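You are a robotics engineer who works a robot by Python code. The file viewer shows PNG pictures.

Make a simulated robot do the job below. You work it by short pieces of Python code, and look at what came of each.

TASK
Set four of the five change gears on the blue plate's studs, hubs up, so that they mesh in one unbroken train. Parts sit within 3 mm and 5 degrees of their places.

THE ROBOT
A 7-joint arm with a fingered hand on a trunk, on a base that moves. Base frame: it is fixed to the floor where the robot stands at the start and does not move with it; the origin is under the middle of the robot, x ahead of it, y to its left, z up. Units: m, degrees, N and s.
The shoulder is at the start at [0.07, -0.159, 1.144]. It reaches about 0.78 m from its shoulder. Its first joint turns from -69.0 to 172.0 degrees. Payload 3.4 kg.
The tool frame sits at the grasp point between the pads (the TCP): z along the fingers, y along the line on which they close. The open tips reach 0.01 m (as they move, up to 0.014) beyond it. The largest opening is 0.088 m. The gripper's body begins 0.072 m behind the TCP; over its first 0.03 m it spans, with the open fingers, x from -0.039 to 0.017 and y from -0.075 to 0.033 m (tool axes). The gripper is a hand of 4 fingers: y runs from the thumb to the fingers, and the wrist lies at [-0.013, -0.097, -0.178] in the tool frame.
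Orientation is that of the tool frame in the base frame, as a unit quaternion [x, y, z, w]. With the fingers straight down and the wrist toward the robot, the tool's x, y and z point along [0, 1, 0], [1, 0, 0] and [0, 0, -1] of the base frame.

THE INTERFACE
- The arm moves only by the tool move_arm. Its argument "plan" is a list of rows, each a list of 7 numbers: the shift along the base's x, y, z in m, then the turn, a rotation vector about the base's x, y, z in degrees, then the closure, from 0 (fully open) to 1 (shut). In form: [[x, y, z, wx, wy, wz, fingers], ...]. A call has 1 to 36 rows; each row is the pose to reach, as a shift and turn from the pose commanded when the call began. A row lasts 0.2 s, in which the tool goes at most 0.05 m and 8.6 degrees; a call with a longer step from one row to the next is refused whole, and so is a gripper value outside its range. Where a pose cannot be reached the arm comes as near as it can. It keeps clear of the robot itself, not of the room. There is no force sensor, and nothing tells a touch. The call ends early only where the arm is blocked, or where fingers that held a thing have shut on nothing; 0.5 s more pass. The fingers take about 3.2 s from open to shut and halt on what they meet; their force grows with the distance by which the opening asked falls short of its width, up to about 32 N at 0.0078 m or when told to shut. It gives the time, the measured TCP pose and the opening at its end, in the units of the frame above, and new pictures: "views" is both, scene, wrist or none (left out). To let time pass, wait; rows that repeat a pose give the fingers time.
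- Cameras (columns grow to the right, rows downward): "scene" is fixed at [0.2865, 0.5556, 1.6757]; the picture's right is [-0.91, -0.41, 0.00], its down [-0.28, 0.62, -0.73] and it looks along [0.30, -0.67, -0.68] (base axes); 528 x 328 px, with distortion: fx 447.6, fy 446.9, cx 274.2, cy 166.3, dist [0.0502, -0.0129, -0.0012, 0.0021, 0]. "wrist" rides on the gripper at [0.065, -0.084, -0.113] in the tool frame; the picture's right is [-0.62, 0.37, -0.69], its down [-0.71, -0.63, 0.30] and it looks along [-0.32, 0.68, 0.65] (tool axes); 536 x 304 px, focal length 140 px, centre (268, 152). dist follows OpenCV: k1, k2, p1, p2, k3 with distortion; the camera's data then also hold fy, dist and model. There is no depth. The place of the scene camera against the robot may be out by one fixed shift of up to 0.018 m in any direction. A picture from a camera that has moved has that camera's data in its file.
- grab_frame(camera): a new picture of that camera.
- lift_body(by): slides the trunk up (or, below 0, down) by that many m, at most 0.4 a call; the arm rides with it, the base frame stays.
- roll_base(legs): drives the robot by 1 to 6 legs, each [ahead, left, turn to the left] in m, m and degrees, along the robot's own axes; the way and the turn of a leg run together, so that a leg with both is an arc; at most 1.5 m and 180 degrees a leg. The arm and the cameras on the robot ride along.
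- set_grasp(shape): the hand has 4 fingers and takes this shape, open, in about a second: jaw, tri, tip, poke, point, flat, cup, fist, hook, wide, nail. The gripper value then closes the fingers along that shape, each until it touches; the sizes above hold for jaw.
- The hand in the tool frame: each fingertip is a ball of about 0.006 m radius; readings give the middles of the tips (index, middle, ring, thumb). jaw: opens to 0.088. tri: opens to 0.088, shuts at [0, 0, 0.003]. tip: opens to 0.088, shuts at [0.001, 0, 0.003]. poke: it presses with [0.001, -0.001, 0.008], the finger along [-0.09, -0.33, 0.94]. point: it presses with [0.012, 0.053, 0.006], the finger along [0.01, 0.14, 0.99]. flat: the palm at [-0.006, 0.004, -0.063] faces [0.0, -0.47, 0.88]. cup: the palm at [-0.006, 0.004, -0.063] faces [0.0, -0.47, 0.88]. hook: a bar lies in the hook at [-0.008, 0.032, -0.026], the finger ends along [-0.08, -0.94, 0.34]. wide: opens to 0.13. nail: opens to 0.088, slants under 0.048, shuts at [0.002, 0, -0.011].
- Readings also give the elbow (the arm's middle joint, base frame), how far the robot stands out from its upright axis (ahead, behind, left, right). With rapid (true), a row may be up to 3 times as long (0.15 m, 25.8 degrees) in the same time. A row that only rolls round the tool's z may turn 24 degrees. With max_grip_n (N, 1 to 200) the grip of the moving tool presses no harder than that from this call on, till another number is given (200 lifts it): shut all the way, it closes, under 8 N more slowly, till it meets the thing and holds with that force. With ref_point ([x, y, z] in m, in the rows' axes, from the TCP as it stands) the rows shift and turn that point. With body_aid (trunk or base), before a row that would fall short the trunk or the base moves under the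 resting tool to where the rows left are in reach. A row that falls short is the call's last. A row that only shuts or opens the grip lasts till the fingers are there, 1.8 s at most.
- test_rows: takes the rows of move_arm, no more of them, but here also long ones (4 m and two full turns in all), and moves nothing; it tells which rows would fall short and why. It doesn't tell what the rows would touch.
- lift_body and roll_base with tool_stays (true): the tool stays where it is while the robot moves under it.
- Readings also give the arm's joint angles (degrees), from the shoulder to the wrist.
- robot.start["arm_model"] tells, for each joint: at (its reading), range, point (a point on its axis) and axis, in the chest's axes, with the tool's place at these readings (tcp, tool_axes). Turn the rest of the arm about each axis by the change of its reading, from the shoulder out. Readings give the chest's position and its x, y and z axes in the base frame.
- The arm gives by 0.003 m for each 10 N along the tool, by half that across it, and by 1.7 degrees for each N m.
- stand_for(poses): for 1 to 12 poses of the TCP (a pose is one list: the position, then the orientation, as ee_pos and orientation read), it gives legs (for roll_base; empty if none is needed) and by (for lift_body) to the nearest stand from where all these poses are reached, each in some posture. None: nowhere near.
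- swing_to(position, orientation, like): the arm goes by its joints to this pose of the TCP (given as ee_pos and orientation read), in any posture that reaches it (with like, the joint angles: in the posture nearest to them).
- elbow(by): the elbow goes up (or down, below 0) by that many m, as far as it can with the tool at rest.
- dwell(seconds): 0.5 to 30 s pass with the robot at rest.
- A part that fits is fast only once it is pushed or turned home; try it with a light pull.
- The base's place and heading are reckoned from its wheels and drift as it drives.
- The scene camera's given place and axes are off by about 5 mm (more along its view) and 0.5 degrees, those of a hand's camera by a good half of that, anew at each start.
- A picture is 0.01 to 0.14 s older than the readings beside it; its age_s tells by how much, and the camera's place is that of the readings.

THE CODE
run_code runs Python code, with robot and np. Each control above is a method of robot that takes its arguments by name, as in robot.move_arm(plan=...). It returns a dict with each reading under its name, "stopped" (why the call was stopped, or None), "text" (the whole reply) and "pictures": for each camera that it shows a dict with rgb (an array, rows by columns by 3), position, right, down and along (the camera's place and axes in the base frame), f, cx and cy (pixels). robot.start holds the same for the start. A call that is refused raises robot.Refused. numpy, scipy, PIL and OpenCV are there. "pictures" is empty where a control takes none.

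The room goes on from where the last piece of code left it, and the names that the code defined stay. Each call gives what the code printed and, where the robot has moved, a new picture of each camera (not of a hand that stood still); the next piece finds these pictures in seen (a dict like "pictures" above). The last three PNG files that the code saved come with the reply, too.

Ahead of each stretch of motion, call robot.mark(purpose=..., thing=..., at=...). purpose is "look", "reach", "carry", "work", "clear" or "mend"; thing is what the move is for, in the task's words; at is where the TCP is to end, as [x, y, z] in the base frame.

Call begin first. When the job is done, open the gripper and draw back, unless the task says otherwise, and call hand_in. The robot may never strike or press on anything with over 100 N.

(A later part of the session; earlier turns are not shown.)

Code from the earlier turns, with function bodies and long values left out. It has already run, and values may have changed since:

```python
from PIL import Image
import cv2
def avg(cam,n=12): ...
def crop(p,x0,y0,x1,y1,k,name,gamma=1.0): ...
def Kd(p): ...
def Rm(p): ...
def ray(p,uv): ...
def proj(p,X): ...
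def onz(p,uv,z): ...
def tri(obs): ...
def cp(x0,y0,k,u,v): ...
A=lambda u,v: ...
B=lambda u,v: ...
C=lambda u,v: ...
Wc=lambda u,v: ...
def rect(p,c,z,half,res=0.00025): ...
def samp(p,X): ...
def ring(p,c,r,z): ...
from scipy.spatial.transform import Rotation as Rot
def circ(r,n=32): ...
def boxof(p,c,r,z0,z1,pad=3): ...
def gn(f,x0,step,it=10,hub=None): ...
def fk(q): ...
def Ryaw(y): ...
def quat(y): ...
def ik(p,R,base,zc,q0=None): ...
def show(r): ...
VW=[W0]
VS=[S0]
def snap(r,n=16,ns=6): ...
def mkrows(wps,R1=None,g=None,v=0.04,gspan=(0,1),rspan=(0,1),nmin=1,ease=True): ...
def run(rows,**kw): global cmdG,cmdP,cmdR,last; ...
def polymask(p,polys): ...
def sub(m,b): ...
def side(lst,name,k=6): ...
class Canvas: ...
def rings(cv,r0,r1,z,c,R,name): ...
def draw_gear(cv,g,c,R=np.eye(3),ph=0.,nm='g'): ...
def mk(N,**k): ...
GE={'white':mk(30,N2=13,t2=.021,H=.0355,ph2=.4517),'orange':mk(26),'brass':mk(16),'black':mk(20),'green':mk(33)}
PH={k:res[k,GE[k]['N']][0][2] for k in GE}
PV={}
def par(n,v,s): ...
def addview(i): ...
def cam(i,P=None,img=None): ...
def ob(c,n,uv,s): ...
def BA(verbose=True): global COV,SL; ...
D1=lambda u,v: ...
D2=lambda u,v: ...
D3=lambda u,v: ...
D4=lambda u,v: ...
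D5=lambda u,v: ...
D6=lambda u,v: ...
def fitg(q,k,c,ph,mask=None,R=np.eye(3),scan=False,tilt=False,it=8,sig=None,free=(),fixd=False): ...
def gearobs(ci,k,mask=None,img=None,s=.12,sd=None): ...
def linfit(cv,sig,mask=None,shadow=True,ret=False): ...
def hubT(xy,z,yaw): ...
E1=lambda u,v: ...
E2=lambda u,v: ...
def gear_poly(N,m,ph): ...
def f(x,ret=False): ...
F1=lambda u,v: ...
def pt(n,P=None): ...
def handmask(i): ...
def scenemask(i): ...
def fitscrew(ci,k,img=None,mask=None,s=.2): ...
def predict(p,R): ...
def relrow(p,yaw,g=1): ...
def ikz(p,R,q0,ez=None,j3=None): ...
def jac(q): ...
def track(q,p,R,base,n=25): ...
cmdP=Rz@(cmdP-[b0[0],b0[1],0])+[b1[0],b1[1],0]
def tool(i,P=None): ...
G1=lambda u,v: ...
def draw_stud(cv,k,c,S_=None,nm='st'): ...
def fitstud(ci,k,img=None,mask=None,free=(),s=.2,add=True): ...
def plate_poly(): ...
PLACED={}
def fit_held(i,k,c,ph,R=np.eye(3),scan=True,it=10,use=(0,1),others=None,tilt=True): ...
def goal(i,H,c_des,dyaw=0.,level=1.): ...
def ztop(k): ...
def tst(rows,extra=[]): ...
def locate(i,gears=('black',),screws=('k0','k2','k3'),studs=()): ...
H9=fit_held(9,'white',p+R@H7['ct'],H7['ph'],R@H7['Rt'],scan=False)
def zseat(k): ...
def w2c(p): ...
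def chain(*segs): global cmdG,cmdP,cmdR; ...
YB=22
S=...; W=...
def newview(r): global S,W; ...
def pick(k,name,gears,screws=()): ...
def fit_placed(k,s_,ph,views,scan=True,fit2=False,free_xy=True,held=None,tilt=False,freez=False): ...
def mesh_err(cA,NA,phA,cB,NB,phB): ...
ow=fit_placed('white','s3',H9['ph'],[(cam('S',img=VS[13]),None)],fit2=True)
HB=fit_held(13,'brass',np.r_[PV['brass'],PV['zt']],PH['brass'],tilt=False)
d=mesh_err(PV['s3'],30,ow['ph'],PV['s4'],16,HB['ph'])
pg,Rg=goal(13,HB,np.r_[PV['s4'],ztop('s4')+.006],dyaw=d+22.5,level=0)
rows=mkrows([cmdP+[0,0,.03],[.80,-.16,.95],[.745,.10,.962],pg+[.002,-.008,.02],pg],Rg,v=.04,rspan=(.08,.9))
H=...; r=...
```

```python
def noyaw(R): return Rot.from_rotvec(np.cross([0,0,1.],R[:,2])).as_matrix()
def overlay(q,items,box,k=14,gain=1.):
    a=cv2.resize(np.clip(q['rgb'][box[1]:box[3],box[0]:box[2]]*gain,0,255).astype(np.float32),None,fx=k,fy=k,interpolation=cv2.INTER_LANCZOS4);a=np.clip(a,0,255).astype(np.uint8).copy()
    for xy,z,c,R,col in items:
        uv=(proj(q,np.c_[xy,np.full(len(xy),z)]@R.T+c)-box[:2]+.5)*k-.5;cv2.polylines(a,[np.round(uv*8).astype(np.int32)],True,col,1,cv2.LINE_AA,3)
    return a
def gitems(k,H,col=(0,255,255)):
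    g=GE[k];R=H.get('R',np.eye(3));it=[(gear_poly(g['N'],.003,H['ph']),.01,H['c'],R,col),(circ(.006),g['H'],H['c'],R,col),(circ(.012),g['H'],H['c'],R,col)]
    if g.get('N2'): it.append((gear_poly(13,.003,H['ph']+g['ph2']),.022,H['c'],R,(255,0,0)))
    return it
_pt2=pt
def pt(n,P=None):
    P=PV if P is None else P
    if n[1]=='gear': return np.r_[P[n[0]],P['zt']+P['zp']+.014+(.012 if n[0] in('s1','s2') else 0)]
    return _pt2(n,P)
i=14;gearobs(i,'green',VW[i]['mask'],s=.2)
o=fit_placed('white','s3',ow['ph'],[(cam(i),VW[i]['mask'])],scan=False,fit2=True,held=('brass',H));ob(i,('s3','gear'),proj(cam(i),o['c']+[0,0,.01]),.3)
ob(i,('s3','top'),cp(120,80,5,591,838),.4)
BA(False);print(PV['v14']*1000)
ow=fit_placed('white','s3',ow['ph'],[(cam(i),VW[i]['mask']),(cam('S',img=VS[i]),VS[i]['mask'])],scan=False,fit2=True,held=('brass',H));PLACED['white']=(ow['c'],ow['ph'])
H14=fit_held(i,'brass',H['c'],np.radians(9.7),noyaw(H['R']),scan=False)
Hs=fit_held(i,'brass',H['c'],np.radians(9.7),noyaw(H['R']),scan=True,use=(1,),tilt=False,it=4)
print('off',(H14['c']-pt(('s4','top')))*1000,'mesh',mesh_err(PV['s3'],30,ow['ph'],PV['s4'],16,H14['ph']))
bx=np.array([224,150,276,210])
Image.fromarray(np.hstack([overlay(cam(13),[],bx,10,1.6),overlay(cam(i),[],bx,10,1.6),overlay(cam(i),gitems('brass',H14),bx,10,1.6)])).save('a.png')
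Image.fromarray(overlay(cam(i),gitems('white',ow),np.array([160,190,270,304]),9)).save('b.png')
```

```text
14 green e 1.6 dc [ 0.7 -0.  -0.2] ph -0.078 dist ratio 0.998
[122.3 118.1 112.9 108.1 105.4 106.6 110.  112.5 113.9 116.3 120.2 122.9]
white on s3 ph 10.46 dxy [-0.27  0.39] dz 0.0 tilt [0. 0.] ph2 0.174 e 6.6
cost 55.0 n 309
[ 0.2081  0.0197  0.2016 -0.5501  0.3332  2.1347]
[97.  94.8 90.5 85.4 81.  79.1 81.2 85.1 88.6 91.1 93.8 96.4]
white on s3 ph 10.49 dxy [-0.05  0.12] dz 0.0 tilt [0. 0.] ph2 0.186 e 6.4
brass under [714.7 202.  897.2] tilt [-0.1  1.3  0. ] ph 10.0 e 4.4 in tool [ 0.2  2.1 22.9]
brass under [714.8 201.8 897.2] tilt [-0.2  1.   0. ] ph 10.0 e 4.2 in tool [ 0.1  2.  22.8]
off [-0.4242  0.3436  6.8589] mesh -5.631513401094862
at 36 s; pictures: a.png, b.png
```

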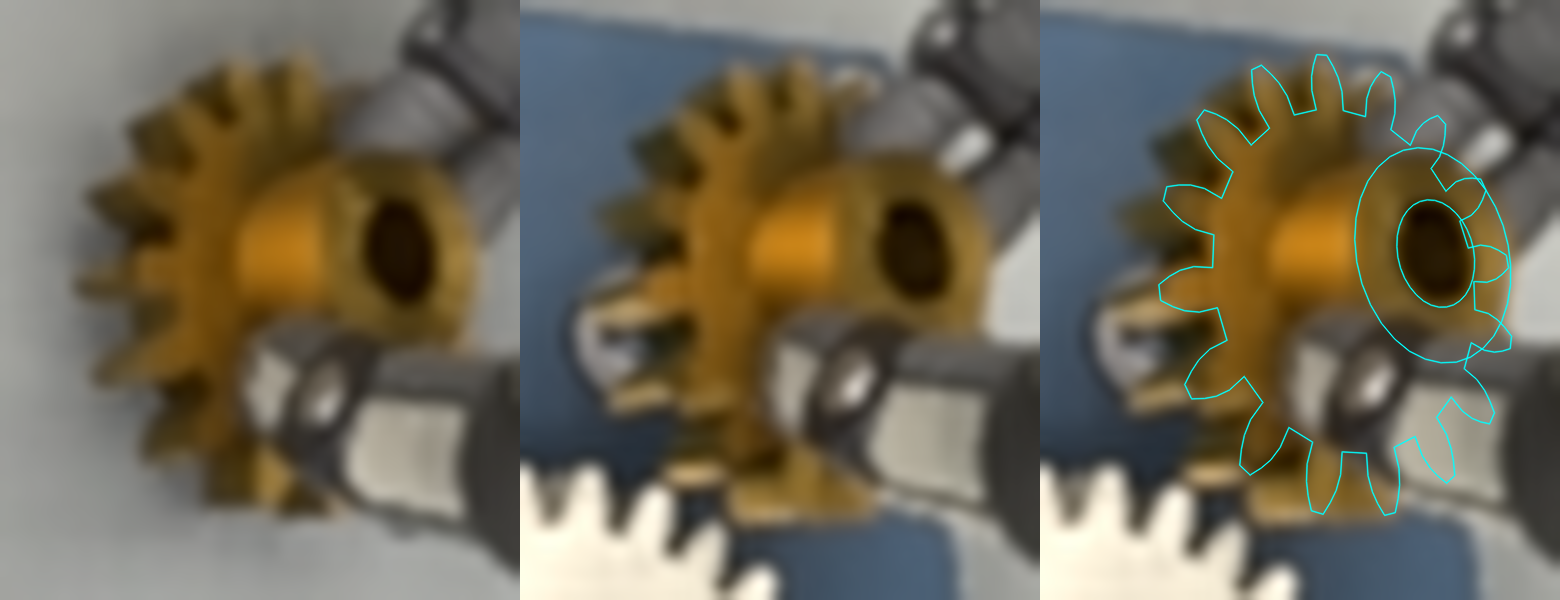

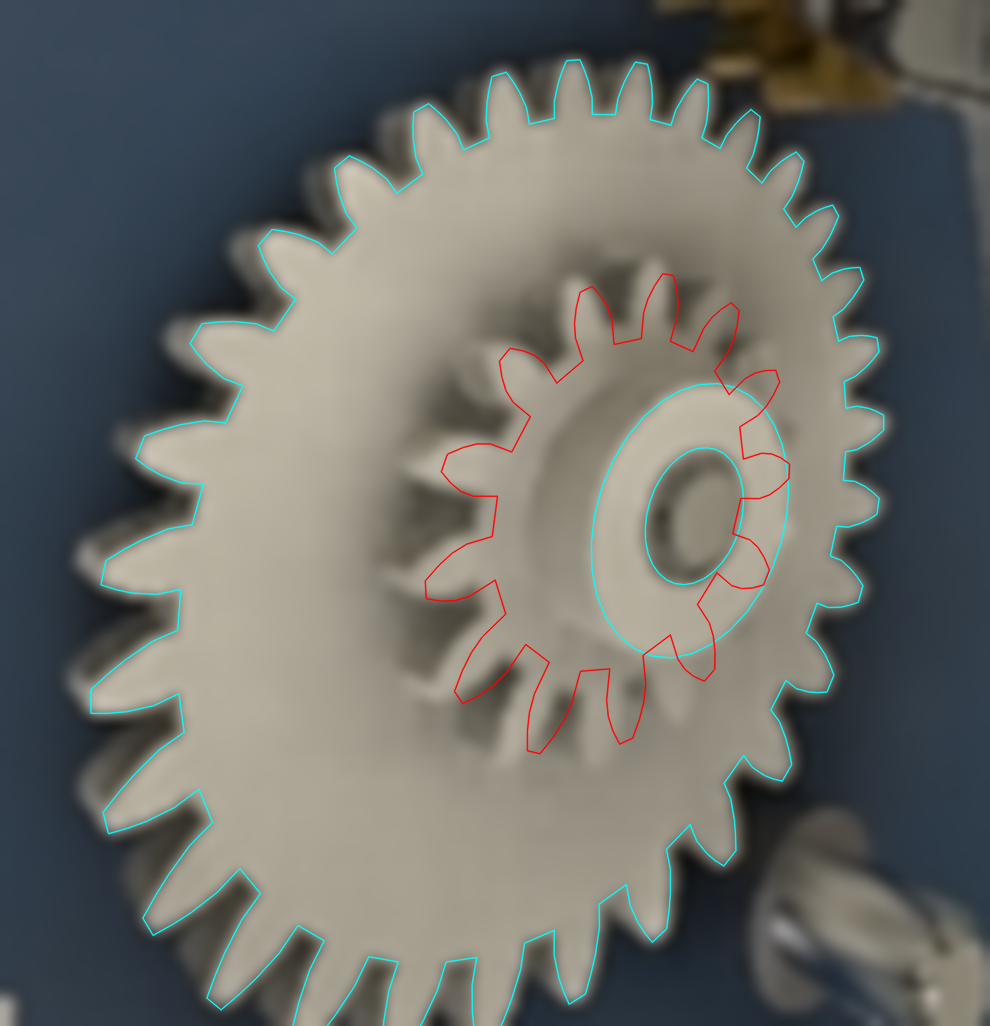

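```python
tipsuv=np.array([cp(160,190,9,*t_) for t_ in [(728,290),(657,260),(578,277),(495,348),(428,460),(410,585),(437,700),(505,765),(597,765),(680,722)]])
for z in (.018,.020,.022):
    X=onz(cam(14),tipsuv,ow['c'][2]+z)-ow['c'];a=np.degrees(np.unwrap(np.arctan2(X[:,1],X[:,0])))
    print(z,(np.hypot(X[:,0],X[:,1])*1000).round(1),a.round(1),360/np.polyfit(np.arange(10),a,1)[0],np.mean(a-np.arange(10)*360/14)%(360/14))
print([np.linalg.norm(PV[a]-PV[b])*1000 for a,b in (('s1','s2'),('s2','s3'),('s3','s4'))])
```

```text
0.018 [24.7 24.1 23.2 22.2 22.4 22.4 23.3 24.4 25.2 26.3] [ 50.7  77.7 103.6 132.6 162.7 190.7 219.  245.  270.5 293.3] 13.121007208168418 7.441600589895131
0.02 [24.1 24.  23.6 23.  23.3 23.2 23.7 24.2 24.4 25.1] [ 53.5  80.6 106.  134.  162.5 189.1 216.4 242.1 267.8 291.3] 13.484214198188775 7.19434838817206
0.022 [23.4 23.9 24.1 23.8 24.3 24.  24.  24.1 23.7 24. ] [ 56.4  83.5 108.4 135.2 162.3 187.6 213.9 239.2 265.  289.1] 13.879759878738414 6.925005768408369
[np.float64(69.19004680046342), np.float64(60.55584548648676), np.float64(69.12295252564623)]
at 36 s; pictures: none, as the robot has not moved
```

```python
GE['white'].update(N2=14,ph2=np.radians(6.93)-ow['ph'])
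def gitems(k,H,col=(0,255,255)):
    g=GE[k];R=H.get('R',np.eye(3));it=[(gear_poly(g['N'],.003,H['ph']),.01,H['c'],R,col),(circ(.006),g['H'],H['c'],R,col),(circ(.012),g['H'],H['c'],R,col)]
    if g.get('N2'): it.append((gear_poly(g['N2'],.003,H['ph']+g['ph2']),.022,H['c'],R,(255,0,0)))
    return it
def refit(i,k,H,scan=False,**kw):
    p,R=tool(i);Rg=R@H['Rt'];Rn=noyaw(Rg);yaw=Rot.from_matrix(Rn.T@Rg).as_rotvec()[2]
    return fit_held(i,k,p+R@H['ct'],H['ph']+yaw,Rn,scan=scan,**kw)
pg,Rg=goal(14,H14,np.r_[PV['s4'],zseat('s4')+.0135],dyaw=-5.6,level=.7)
robot.mark(purpose='carry',thing='brass change gear',at=(pg-[0,0,.0135]).tolist())
r=run(mkrows([pg+[0,0,.016],pg],Rg,v=.006,rspan=(0,.35)));i=newview(r);locate(i,gears=('black','green'),screws=('k2',))
H15=refit(i,'brass',H14)
ow=fit_placed('white','s3',ow['ph'],[(cam(i),VW[i]['mask']),(cam('S',img=VS[i]),VS[i]['mask'])],scan=False,held=('brass',H15))
print('off',(H15['c']-np.r_[PV['s4'],zseat('s4')])*1000,'mesh',mesh_err(PV['s3'],30,ow['ph'],PV['s4'],16,H15['ph']))
bx=np.array([215,150,285,230])
Image.fromarray(np.hstack([overlay(cam(i),[],bx,11,1.3),overlay(cam(i),gitems('brass',H15)+gitems('white',ow,(255,0,255)),bx,11,1.3)])).save('a.png')
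```

```text
cmd [0.7156 0.1974 0.9001] meas-cmd mm [-2.0267  2.5627  1.0103] rot [ 0.14 -0.09 -0.07]
stopped None
t 37.2
ee_pos [0.7136, 0.2, 0.9011]
orientation [0.348, 0.937, 0.004, 0.008]
width 0.0178
fingertips [[0.0083, 0.0149, 0.0023], [-0.0065, 0.015, 0.0034], [-0.022, -0.0034, -0.0552], [0.0009, -0.0137, 0.0026]]
joint angles [144.6, -14.2, -2.5, 130.1, 123.6, -36.7, -149.4]
elbow [0.5439, 0.1492, 1.3459]
robot x, y, heading [0.2823, 0.1968, 9.8]
chest position [0.2817, 0.1976, 1.1428]
view 15
15 black e 2.5 dc [ 3.4 -3.6 -2.4] ph 0.096 dist ratio 0.9875
15 k2 [-0.45 -0.33] 5.2
cost 57.8 n 316
v [ 0.38  0.19 -0.03 -0.32 -0.81  3.59]
brass under [715.9 202.5 878.1] tilt [ 0.8 -1.6  0. ] ph 6.1 e 4.0 in tool [ 0.2  3.  22.5]
white on s3 ph 10.53 dxy [ 0.2  -0.03] dz 0.0 tilt [0. 0.] ph2 -0.062 e 6.3
off [ 0.8865  0.8325 13.6876] mesh -1.7526974908660806
at 37 s; pictures: scene, wrist, a.png
```

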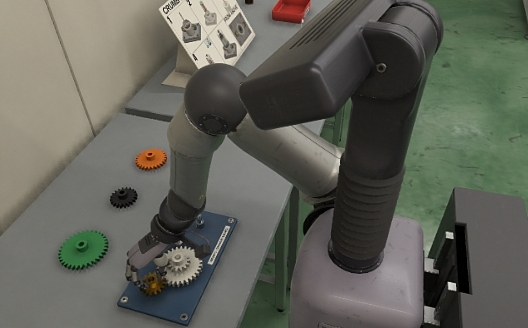

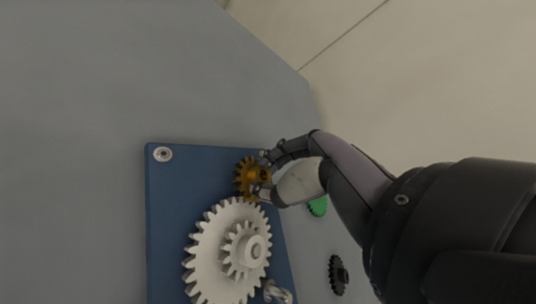

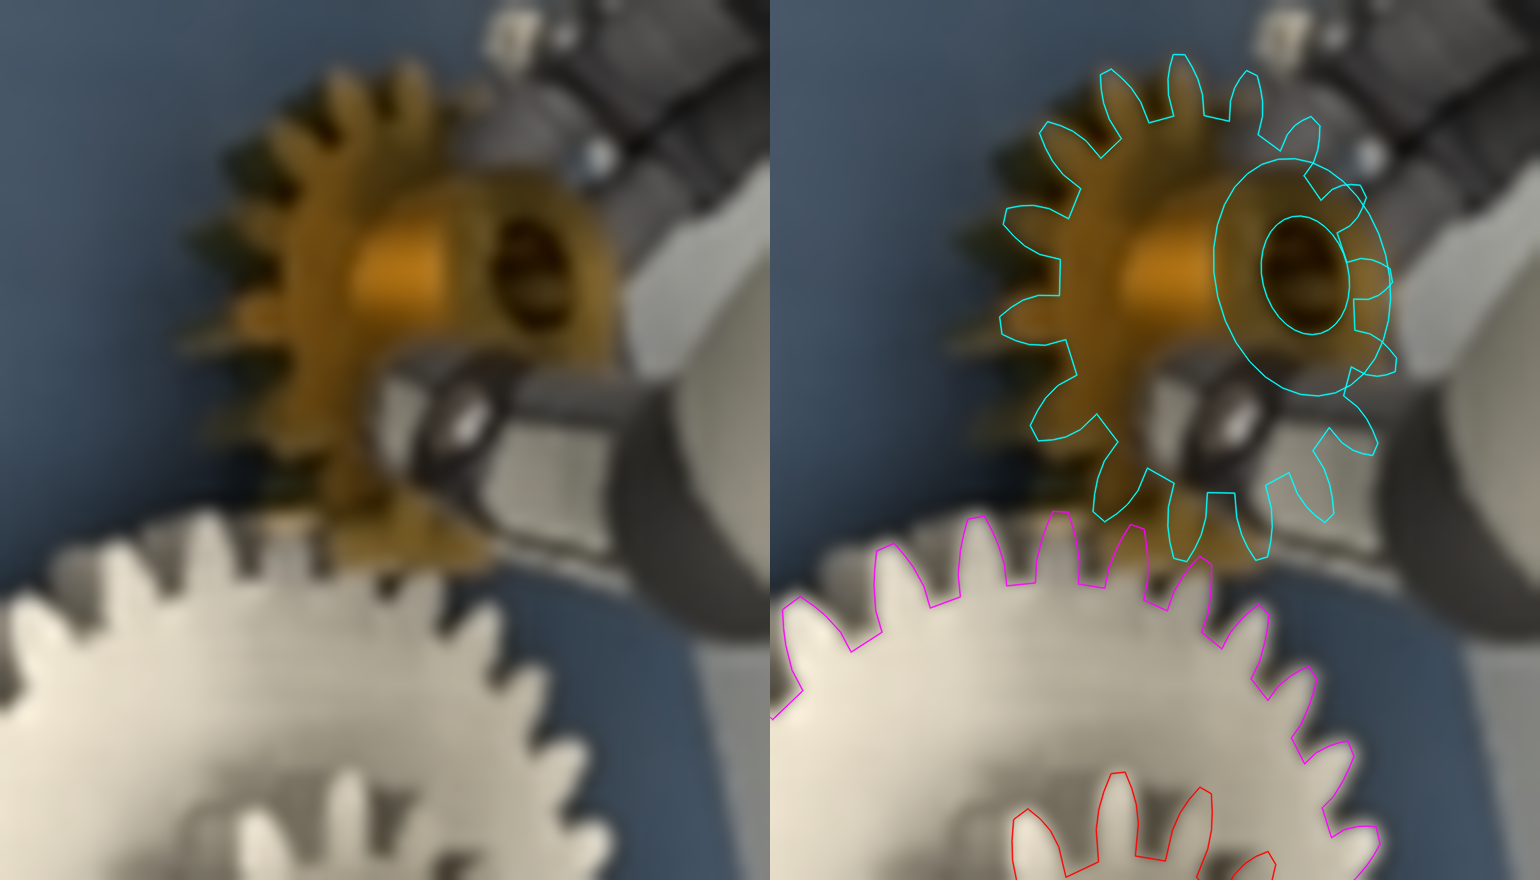

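```python
Hn=fit_held(15,'brass',np.r_[PV['s4'],H15['c'][2]],H15['ph'],scan=False,tilt=False)
d=mesh_err(ow['c'],30,ow['ph'],Hn['c'],16,Hn['ph']);d2=mesh_err(ow['c'],30,ow['ph'],H15['c'],16,H15['ph']);print(d,d2,(Hn['c'][:2]-PV['s4'])*1000)
d=np.clip(mesh_err(PV['s3'],30,ow['ph'],PV['s4'],16,(Hn['ph']+H15['ph'])/2),-2.5,2.5)
pg,Rg=goal(15,Hn,np.r_[(PV['s4']+Hn['c'][:2])/2,zseat('s4')+.0055],dyaw=d,level=0)
robot.mark(purpose='carry',thing='brass change gear',at=(pg-[0,0,.0055]).tolist())
r=run(mkrows([pg],Rg,v=.003,rspan=(0,.3)));i=newview(r);locate(i,gears=('black','green'),screws=('k2',))
H16=refit(i,'brass',Hn)
ow=fit_placed('white','s3',ow['ph'],[(cam(i),VW[i]['mask']),(cam('S',img=VS[i]),VS[i]['mask'])],scan=False,held=('brass',H16),tilt=True)
print('off',(H16['c']-np.r_[PV['s4'],zseat('s4')])*1000,'mesh',mesh_err(PV['s3'],30,ow['ph'],PV['s4'],16,H16['ph']))
Image.fromarray(np.hstack([overlay(cam(i),[],bx,11,1.3),overlay(cam(i),gitems('brass',H16)+gitems('white',ow,(255,0,255)),bx,11,1.3)])).save('a.png')
```

```text
brass under [715.6 202.2 877.7] tilt [0. 0. 0.] ph 5.8 e 4.0 in tool [ 0.3  2.6 22.9]
-1.809047699378784 -2.7810111891521876 [0.5485 0.6085]
cmd [0.7153 0.1972 0.8923] meas-cmd mm [-3.5934  3.4143  2.1881] rot [ 0.15 -0.09  0.07]
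stopped None
t 38.4
ee_pos [0.7117, 0.2006, 0.8945]
orientation [0.36, 0.933, 0.004, 0.008]
width 0.0172
fingertips [[0.0075, 0.0146, 0.0042], [-0.0065, 0.015, 0.0034], [-0.022, -0.0034, -0.0552], [0.0009, -0.0137, 0.0026]]
joint angles [143.2, -15.6, -2.6, 130.1, 127.2, -37.5, -150.3]
elbow [0.5478, 0.1593, 1.342]
robot x, y, heading [0.2823, 0.1968, 9.8]
chest position [0.2819, 0.1974, 1.1428]
view 16
16 black e 2.3 dc [ 3.  -3.6 -2.3] ph 0.095 dist ratio 0.9883
16 k2 [-0.69  0.34] 4.9
cost 60.2 n 323
v [ 0.43  0.52  0.17 -0.27 -0.78  2.87]
brass under [715.3 202.3 870. ] tilt [-0.2  0.2 -0. ] ph 4.2 e 3.9 in tool [ 0.3  2.7 22.9]
white on s3 ph 10.6 dxy [0.15 0.01] dz 0.0 tilt [-0.1 -0.1] ph2 -0.062 e 5.9
off [0.4746 0.8139 5.623 ] mesh 0.09825534994737559
at 38 s; pictures: scene, wrist, a.png
```

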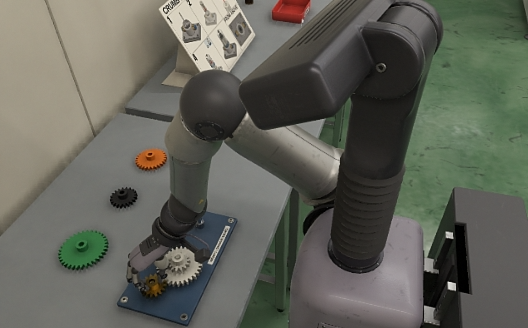

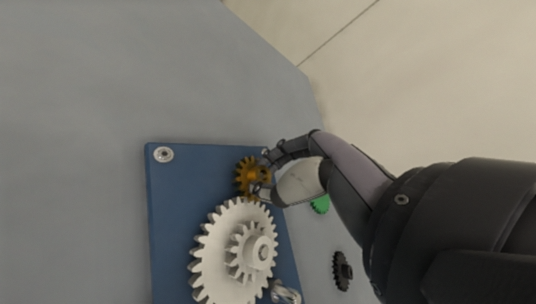

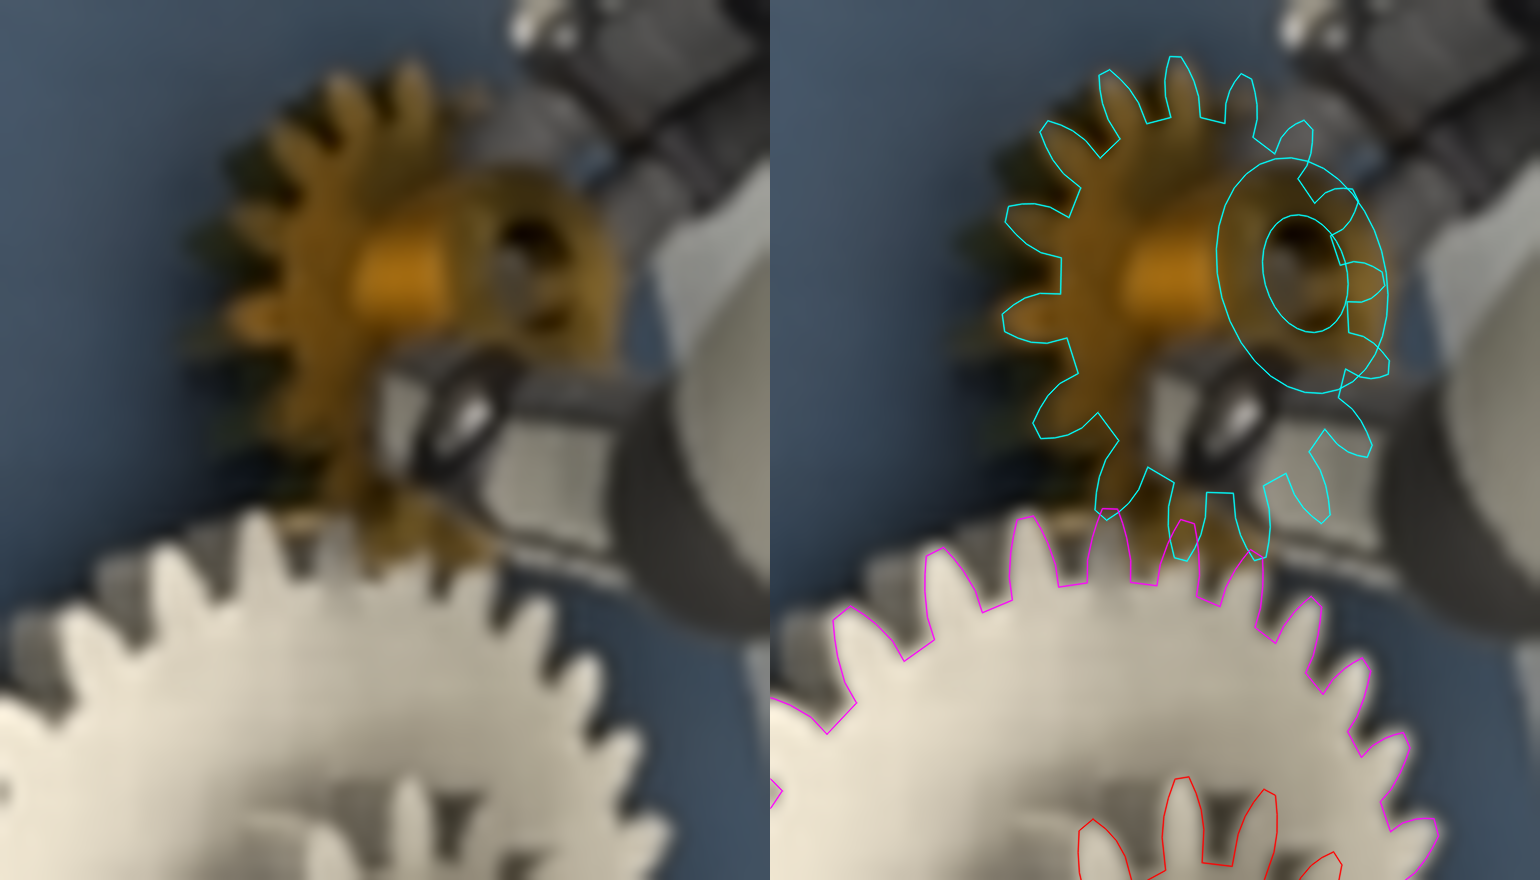

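```python
robot.mark(purpose='carry',thing='brass change gear',at=(cmdP-[0,0,.0058]).tolist())
r=run([[-.0001,-.0002,-.003,0,0,0,1],[-.0002,-.0004,-.0058,0,0,0,1]]);i=newview(r);locate(i,gears=('black','green'),screws=('k2',))
H17=refit(i,'brass',H16,tilt=False);off=(H17['c']-np.r_[PV['s4'],zseat('s4')])*1000;print('off',off)
assert abs(off[2])<1.8
robot.mark(purpose='clear',thing='brass change gear',at=(cmdP+[0,0,.04]).tolist())
r=run([[0,0,0,0,0,0,.58]])
YO=8
tgO=w2c(hubT(PV['orange'],PV['zt'][0]+.0222,YO))
rows=mkrows([cmdP+[0,0,.035],[.765,.135,.955],[.93,-.085,.935],tgO+[0,0,.033]],Ryaw(YO),.52,v=.045,rspan=(.12,.95))
if tst(rows,[rows[-1]+[0,0,-.035,0,0,0,0]]):
    robot.mark(purpose='reach',thing='orange change gear',at=tgO.tolist())
    r=run(rows);i=newview(r);locate(i,gears=('black','orange','green'),screws=('k0',))
    p,R=tool(i);print('hub top in tool',R.T@(pt(('orange','bore'))-p)*1000)
    crop(S,110,195,245,328,8,'a.png')
```

```text
cmd [0.7151 0.1968 0.8865] meas-cmd mm [-2.7934  3.2143  1.5881] rot [ 0.04 -0.05  0.17]
stopped None
t 39.3
ee_pos [0.7123, 0.2, 0.8881]
orientation [0.359, 0.933, 0.003, 0.008]
width 0.017
fingertips [[0.0075, 0.0146, 0.0042], [-0.0065, 0.015, 0.0034], [-0.022, -0.0034, -0.0552], [0.0009, -0.0137, 0.0026]]
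joint angles [141.8, -13.9, -2.1, 129.9, 129.1, -36.9, -153.6]
elbow [0.5529, 0.152, 1.3398]
robot x, y, heading [0.2823, 0.1968, 9.9]
chest position [0.2823, 0.1975, 1.1432]
view 17
17 black e 2.1 dc [ 1.7 -2.7 -1.2] ph 0.096 dist ratio 0.9928
17 k2 [-0.84  0.07] 5.4
cost 62.0 n 330
v [ 0.56  0.37 -0.03  0.08 -0.25  2.64]
brass under [718.1 203.3 861.4] tilt [-0.2  0.3  0. ] ph 5.2 e 4.9 in tool [-0.8  5.7 25.6]
off [ 3.3856  1.8277 -3.0032]
Traceback (most recent call last):
  File "code47", line 5, in <module>
    assert abs(off[2])<1.8
           ^^^^^^^^^^^^^^^
AssertionError
at 39 s; pictures: scene, wrist
```

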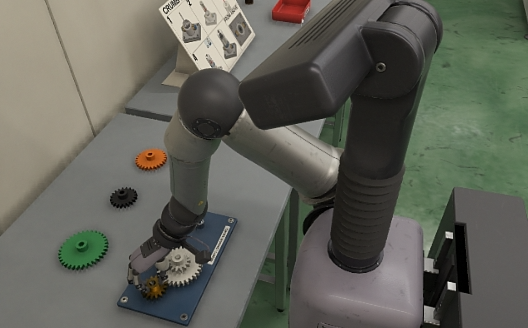

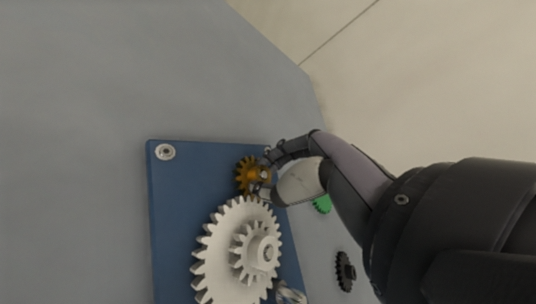

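```python
i=17;p,R=tool(i);print('by hand pose',(p+R@H16['ct']-np.r_[PV['s4'],zseat('s4')])*1000)
ob_=fit_placed('brass','s4',H16['ph'],[(cam(i),VW[i]['mask']),(cam('S',img=VS[i]),VS[i]['mask'])],scan=False,free_xy=False,freez=True)
Image.fromarray(np.hstack([overlay(cam(i),[],bx,11,1.3),overlay(cam(i),gitems('brass',ob_)+gitems('white',ow,(255,0,255)),bx,11,1.3)])).save('a.png')
```

```text
by hand pose [ 0.4878  0.3343 -0.3994]
brass on s4 ph 1.71 dxy [0. 0.] dz 0.26 tilt [0. 0.] ph2 0.0 e 4.5
at 39 s; pictures: a.png
```

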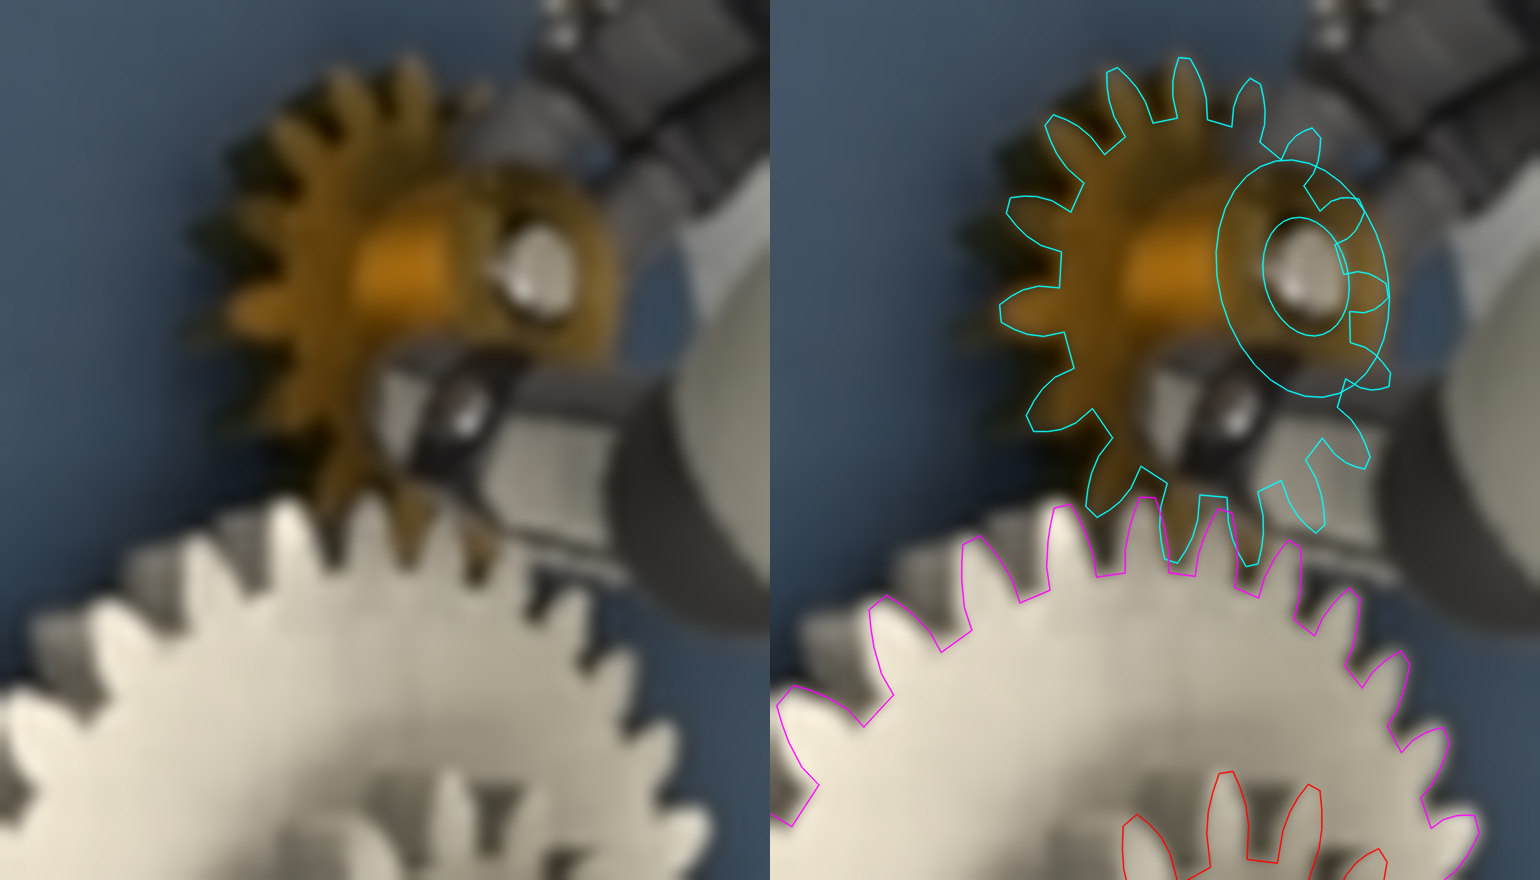

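```python
PLACED['brass']=(np.r_[PV['s4'],zseat('s4')],ob_['ph'])
robot.mark(purpose='clear',thing='brass change gear',at=(cmdP+[0,0,.04]).tolist())
r=run([[0,0,0,0,0,0,.58]])
YO=8
tgO=w2c(hubT(PV['orange'],PV['zt'][0]+.0222,YO))
rows=mkrows([cmdP+[0,0,.035],[.765,.135,.955],[.93,-.085,.935],tgO+[0,0,.033]],Ryaw(YO),.52,v=.045,rspan=(.15,.95))
if tst(rows,[rows[-1]+[0,0,-.035,0,0,0,0]]):
    robot.mark(purpose='reach',thing='orange change gear',at=tgO.tolist())
    r=run(rows);i=newview(r);locate(i,gears=('black','orange','green'),screws=('k0',))
    p,R=tool(i);print('hub top in tool',R.T@(pt(('orange','bore'))-p)*1000)
    crop(S,110,195,245,328,8,'a.png')
```

```text
cmd [0.7151 0.1968 0.8865] meas-cmd mm [-4.0934  3.0143  0.5881] rot [ 0.04 -0.05  0.17]
stopped None
t 40.6
ee_pos [0.711, 0.1998, 0.8871]
orientation [0.359, 0.933, 0.003, 0.008]
width 0.0368
fingertips [[0.0076, 0.0248, 0.0042], [-0.0083, 0.0237, 0.0027], [-0.0196, -0.0063, -0.0471], [0.0008, -0.0247, 0.0021]]
joint angles [141.6, -13.9, -2.1, 129.8, 129.2, -36.9, -153.7]
elbow [0.5519, 0.1517, 1.3375]
robot x, y, heading [0.2822, 0.1968, 9.8]
chest position [0.2813, 0.1974, 1.1432]
15 every row is in reach
cmd [ 0.9693 -0.139   0.9038] meas-cmd mm [-3.2499  2.4329  0.5963] rot [ 0.21  0.42 -0.13]
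stopped None
t 44.2
ee_pos [0.9661, -0.1366, 0.9044]
orientation [0.657, 0.754, -0.001, -0.004]
width 0.0414
fingertips [[0.0078, 0.0267, 0.0037], [-0.0072, 0.027, 0.0031], [-0.0196, -0.0063, -0.0471], [0.0002, -0.0266, 0.0018]]
joint angles [107.2, 20.7, -34.6, 49.5, 70.1, -41.1, -68.8]
elbow [0.642, -0.0155, 1.1964]
robot x, y, heading [0.2823, 0.1968, 9.8]
chest position [0.2822, 0.1966, 1.1448]
view 18
18 black e 4.3 dc [ 0.8 -0.5 -1.3] ph 0.104 dist ratio 0.9947
18 orange e 4.1 dc [-0.2 -0.4  0.9] ph 0.112 dist ratio 1.0035
cost 65.5 n 340
v [-0.3   0.49  0.14  1.56  0.3  -0.16]
hub top in tool [-0.8232  1.0404 31.4461]
at 44 s; pictures: scene, wrist, a.png
```

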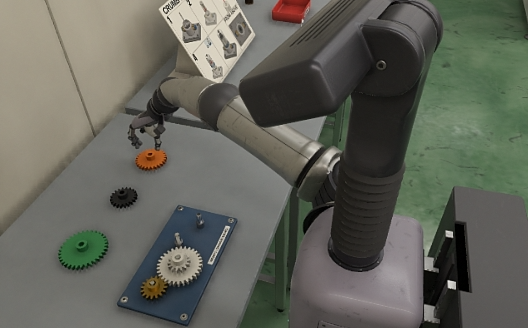

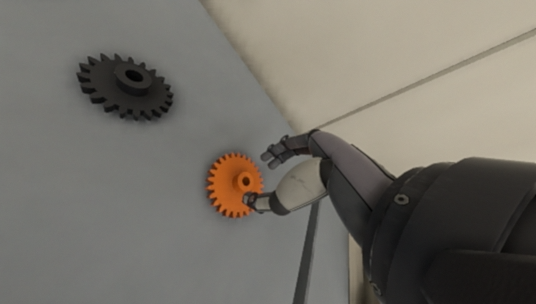

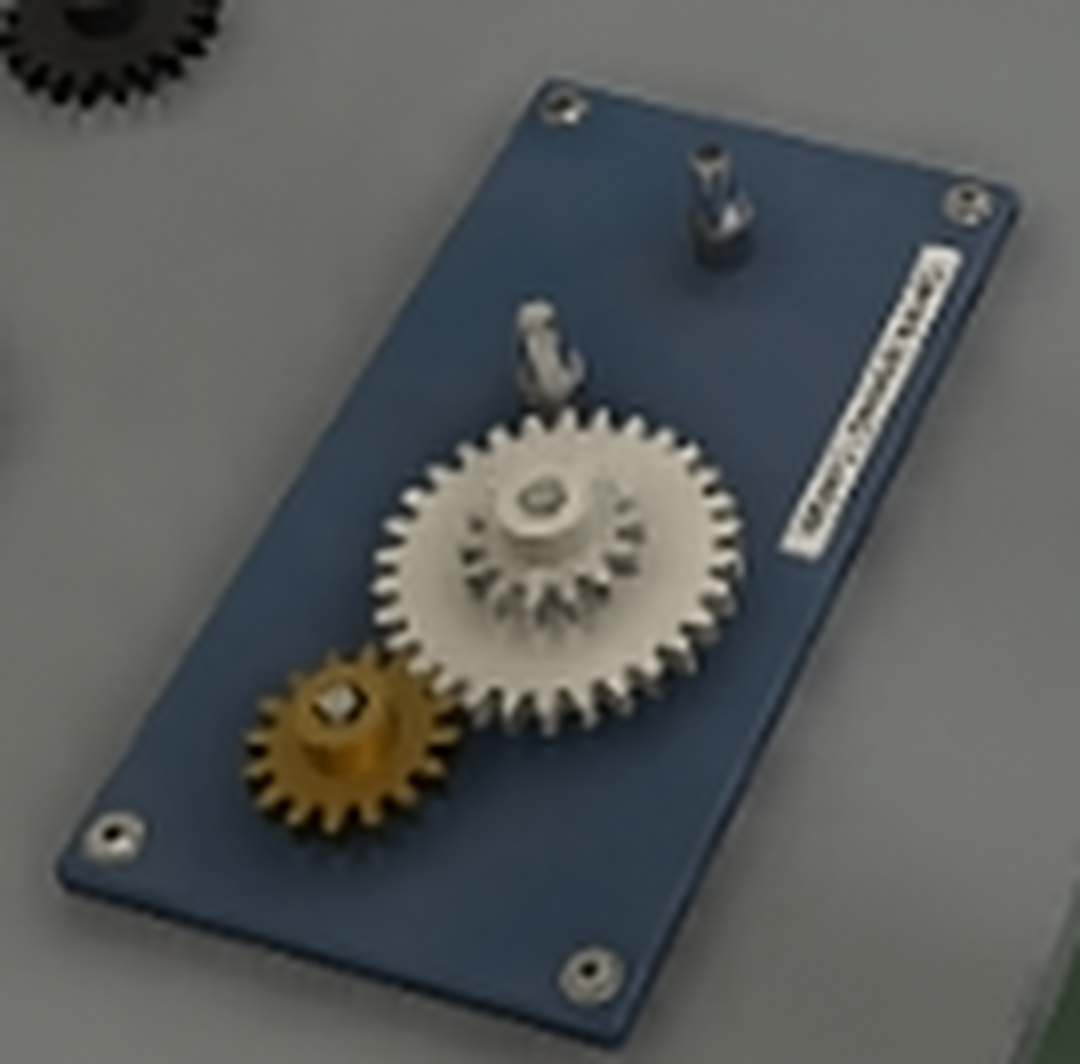

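```python
def pick(k,name,gears,screws=()):
    tgt=np.array([-.2,.5,-2.6])
    i=len(VW)-1;p,R=tool(i);pg=cmdP+(pt((k,'bore'))-R@tgt/1000-p)
    robot.mark(purpose='reach',thing=name,at=pg.tolist())
    r=run(mkrows([pg+[0,0,.015],pg],g=.56,v=.014));i=newview(r)
    o=fitg(cam(i),k,np.r_[PV[k],PV['zt']],PH[k],handmask(i),fixd=True);p,R=tool(i)
    h=R.T@(o['c']+[0,0,.024]-p)*1000;print('hub top in tool',h,o['e'],o['ph'],PH[k])
    uv=proj(cam(i),pt((k,'bore')));dark=VW[i]['rgb'][int(round(uv[1])),int(round(uv[0]))];print('bore colour',dark)
    side(o['ims'],'a.png',6)
    if np.abs(h-tgt).max()>1.8 or dark[1:].max()>55 or abs(o['ph']-PH[k])>.03: print('NOT closing');return None
    r=run([[0,0,0,0,0,0,1]],max_grip_n=14);i=newview(r)
    locate(i,gears=gears,screws=screws)
    H=fit_held(i,k,np.r_[PV[k],PV['zt']],PH[k],tilt=False);side(H['ims'],'b.png',6);return H
HO=pick('orange','orange change gear',('black',))
```

```text
cmd [ 0.97   -0.1395  0.8698] meas-cmd mm [-2.4683  1.6936  1.0437] rot [ 0.3   0.35 -0.3 ]
stopped None
t 45.3
ee_pos [0.9675, -0.1378, 0.8708]
orientation [0.658, 0.753, 0.0, -0.004]
width 0.0391
fingertips [[0.007, 0.0256, 0.0037], [-0.0081, 0.0247, 0.0032], [-0.0196, -0.0063, -0.0471], [0.0002, -0.0266, 0.0018]]
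joint angles [102.1, 22.4, -31.3, 46.2, 71.1, -38.9, -70.2]
elbow [0.6441, -0.0204, 1.174]
robot x, y, heading [0.2823, 0.1968, 9.8]
chest position [0.2822, 0.1965, 1.1448]
view 19
hub top in tool [ 0.2534  0.0032 -2.6884] 4.813483145186396 0.10941028123645036 0.10593694536405257
bore colour [53.5625 21.75    3.    ]
cmd [ 0.97   -0.1395  0.8698] meas-cmd mm [-2.5683  1.7936  1.0437] rot [ 0.23  0.26 -0.3 ]
stopped None
t 47.4
ee_pos [0.9674, -0.1377, 0.8708]
orientation [0.658, 0.753, 0.0, -0.003]
width 0.0159
fingertips [[0.0073, 0.0106, 0.0033], [-0.0082, 0.0126, 0.0031], [-0.0213, -0.0055, -0.0524], [0.0002, -0.017, 0.0019]]
joint angles [102.2, 22.5, -31.3, 46.2, 71.2, -38.9, -70.3]
elbow [0.6441, -0.0204, 1.174]
robot x, y, heading [0.2823, 0.1968, 9.8]
chest position [0.2821, 0.1966, 1.1448]
view 20
20 black e 4.6 dc [ 0.5 -0.3 -0.9] ph 0.102 dist ratio 0.9961
cost 66.0 n 345
v [-0.13  0.42  0.24  0.49  0.07  0.12]
orange under [ 966.4 -137.2  849.6] tilt [0. 0. 0.] ph -2.5 e 4.0 in tool [-0.7 -1.2 20.7]
at 47 s; pictures: scene, wrist, a.png, b.png
```

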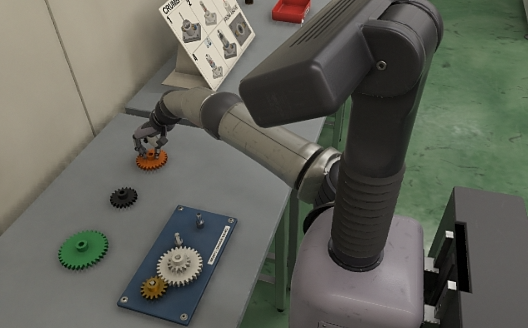

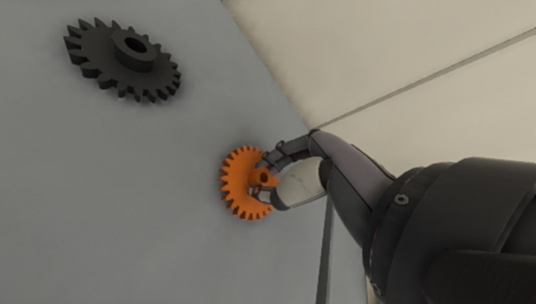

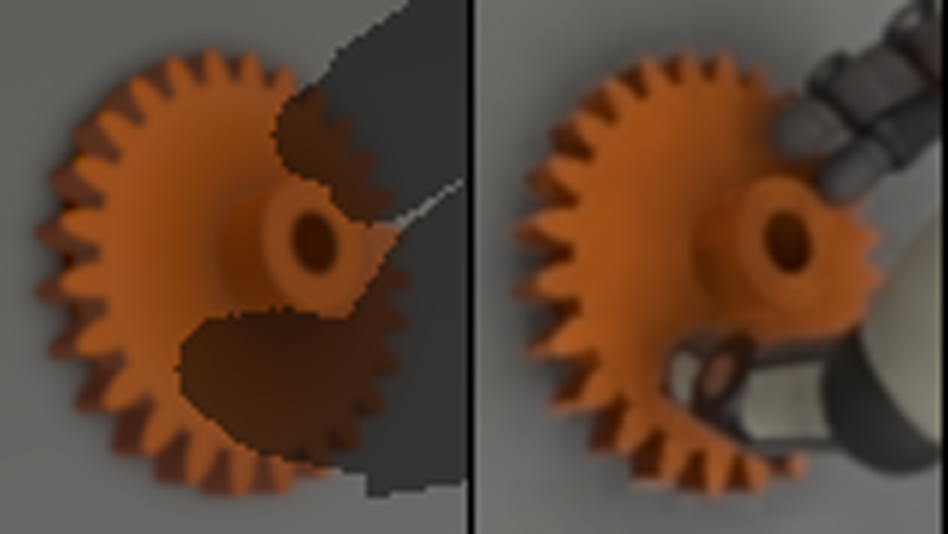

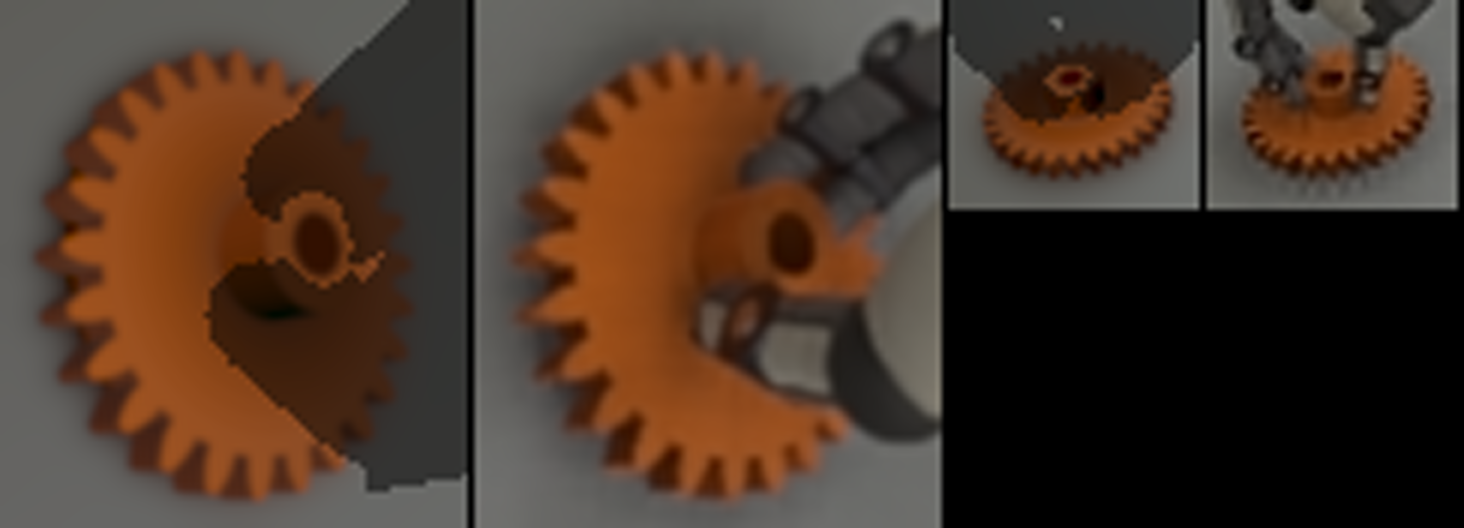

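```python
i=len(VW)-1
ow=fit_placed('white','s3',ow['ph'],[(cam('S',img=VS[i]),None)],scan=False);PLACED['white']=(ow['c'],ow['ph'])
ob_=fit_placed('brass','s4',ob_['ph'],[(cam('S',img=VS[i]),None)]);PLACED['brass']=(ob_['c'],ob_['ph'])
d=mesh_err(PV['s3'],14,ow['ph']+GE['white']['ph2'],PV['s2'],26,HO['ph']);P_=360/26;d+=P_*round((42-YO-d)/P_);print('yaw',YO+d)
pg,Rg=goal(i,HO,np.r_[PV['s2'],ztop('s2')+.006],dyaw=d,level=0)
rows=mkrows([cmdP+[0,0,.028],[.91,-.085,.94],[.79,.03,.958],pg+[.006,-.006,.018],pg],Rg,v=.04,rspan=(.08,.9))
if tst(rows,[rows[-1]+[0,0,-.034,0,0,0,0]]):
    robot.mark(purpose='carry',thing='orange change gear',at=(pg-[0,0,.032]).tolist())
    r=run(rows);i=newview(r);locate(i,gears=('black',),screws=('k0','k1','k2','k3'),studs=('s1',))
    H=refit(i,'orange',HO,scan=True);side(H['ims'],'a.png',6)
    print('off',(H['c']-pt(('s2','top')))*1000,'mesh',mesh_err(PV['s3'],14,ow['ph']+GE['white']['ph2'],PV['s2'],26,H['ph']))
    Image.fromarray(overlay(cam(i),gitems('orange',H)+gitems('white',ow,(255,0,255)),np.array([160,90,300,240]),8)).save('b.png')
```

```text
white on s3 ph 11.33 dxy [-0.05 -0.2 ] dz 0.0 tilt [0. 0.] ph2 -0.062 e 6.5
brass on s4 ph 2.37 dxy [-0.15  0.02] dz 0.0 tilt [0. 0.] ph2 0.0 e 4.6
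yaw 38.12894995422438
14 every row is in reach
cmd [0.7338 0.083  0.9287] meas-cmd mm [-3.1826  2.2454  1.8167] rot [ 0.    0.   -0.34]
stopped None
t 50.8
ee_pos [0.7306, 0.0852, 0.9305]
orientation [0.44, 0.898, 0.0, 0.0]
width 0.0151
fingertips [[0.0077, 0.0107, 0.0044], [-0.0082, 0.0126, 0.0031], [-0.0212, -0.0043, -0.0549], [0.0002, -0.017, 0.0019]]
joint angles [151.8, 8.5, -15.0, 131.0, 107.2, -26.3, -148.0]
elbow [0.5356, 0.0328, 1.3743]
robot x, y, heading [0.2823, 0.1968, 9.8]
chest position [0.281, 0.1972, 1.1438]
view 21
21 k0 [0.13 0.27] 3.7
21 k2 [-1.53 -0.51] 3.8
21 k3 [-0.32 -0.4 ] 3.5
21 s1 [0.25 0.43] [] 4.5
cost 68.1 n 353
v [ 0.62  0.09 -0.58  0.17 -0.49 -1.85]
orange under [731.3  83.7 908.1] tilt [-2.1  0.   0. ] ph 27.5 e 4.3 in tool [-1.2 -1.9 20.4]
off [ 0.5272 -1.1237  5.58  ] mesh 0.1640975242750081
at 51 s; pictures: scene, wrist, a.png, b.png
```

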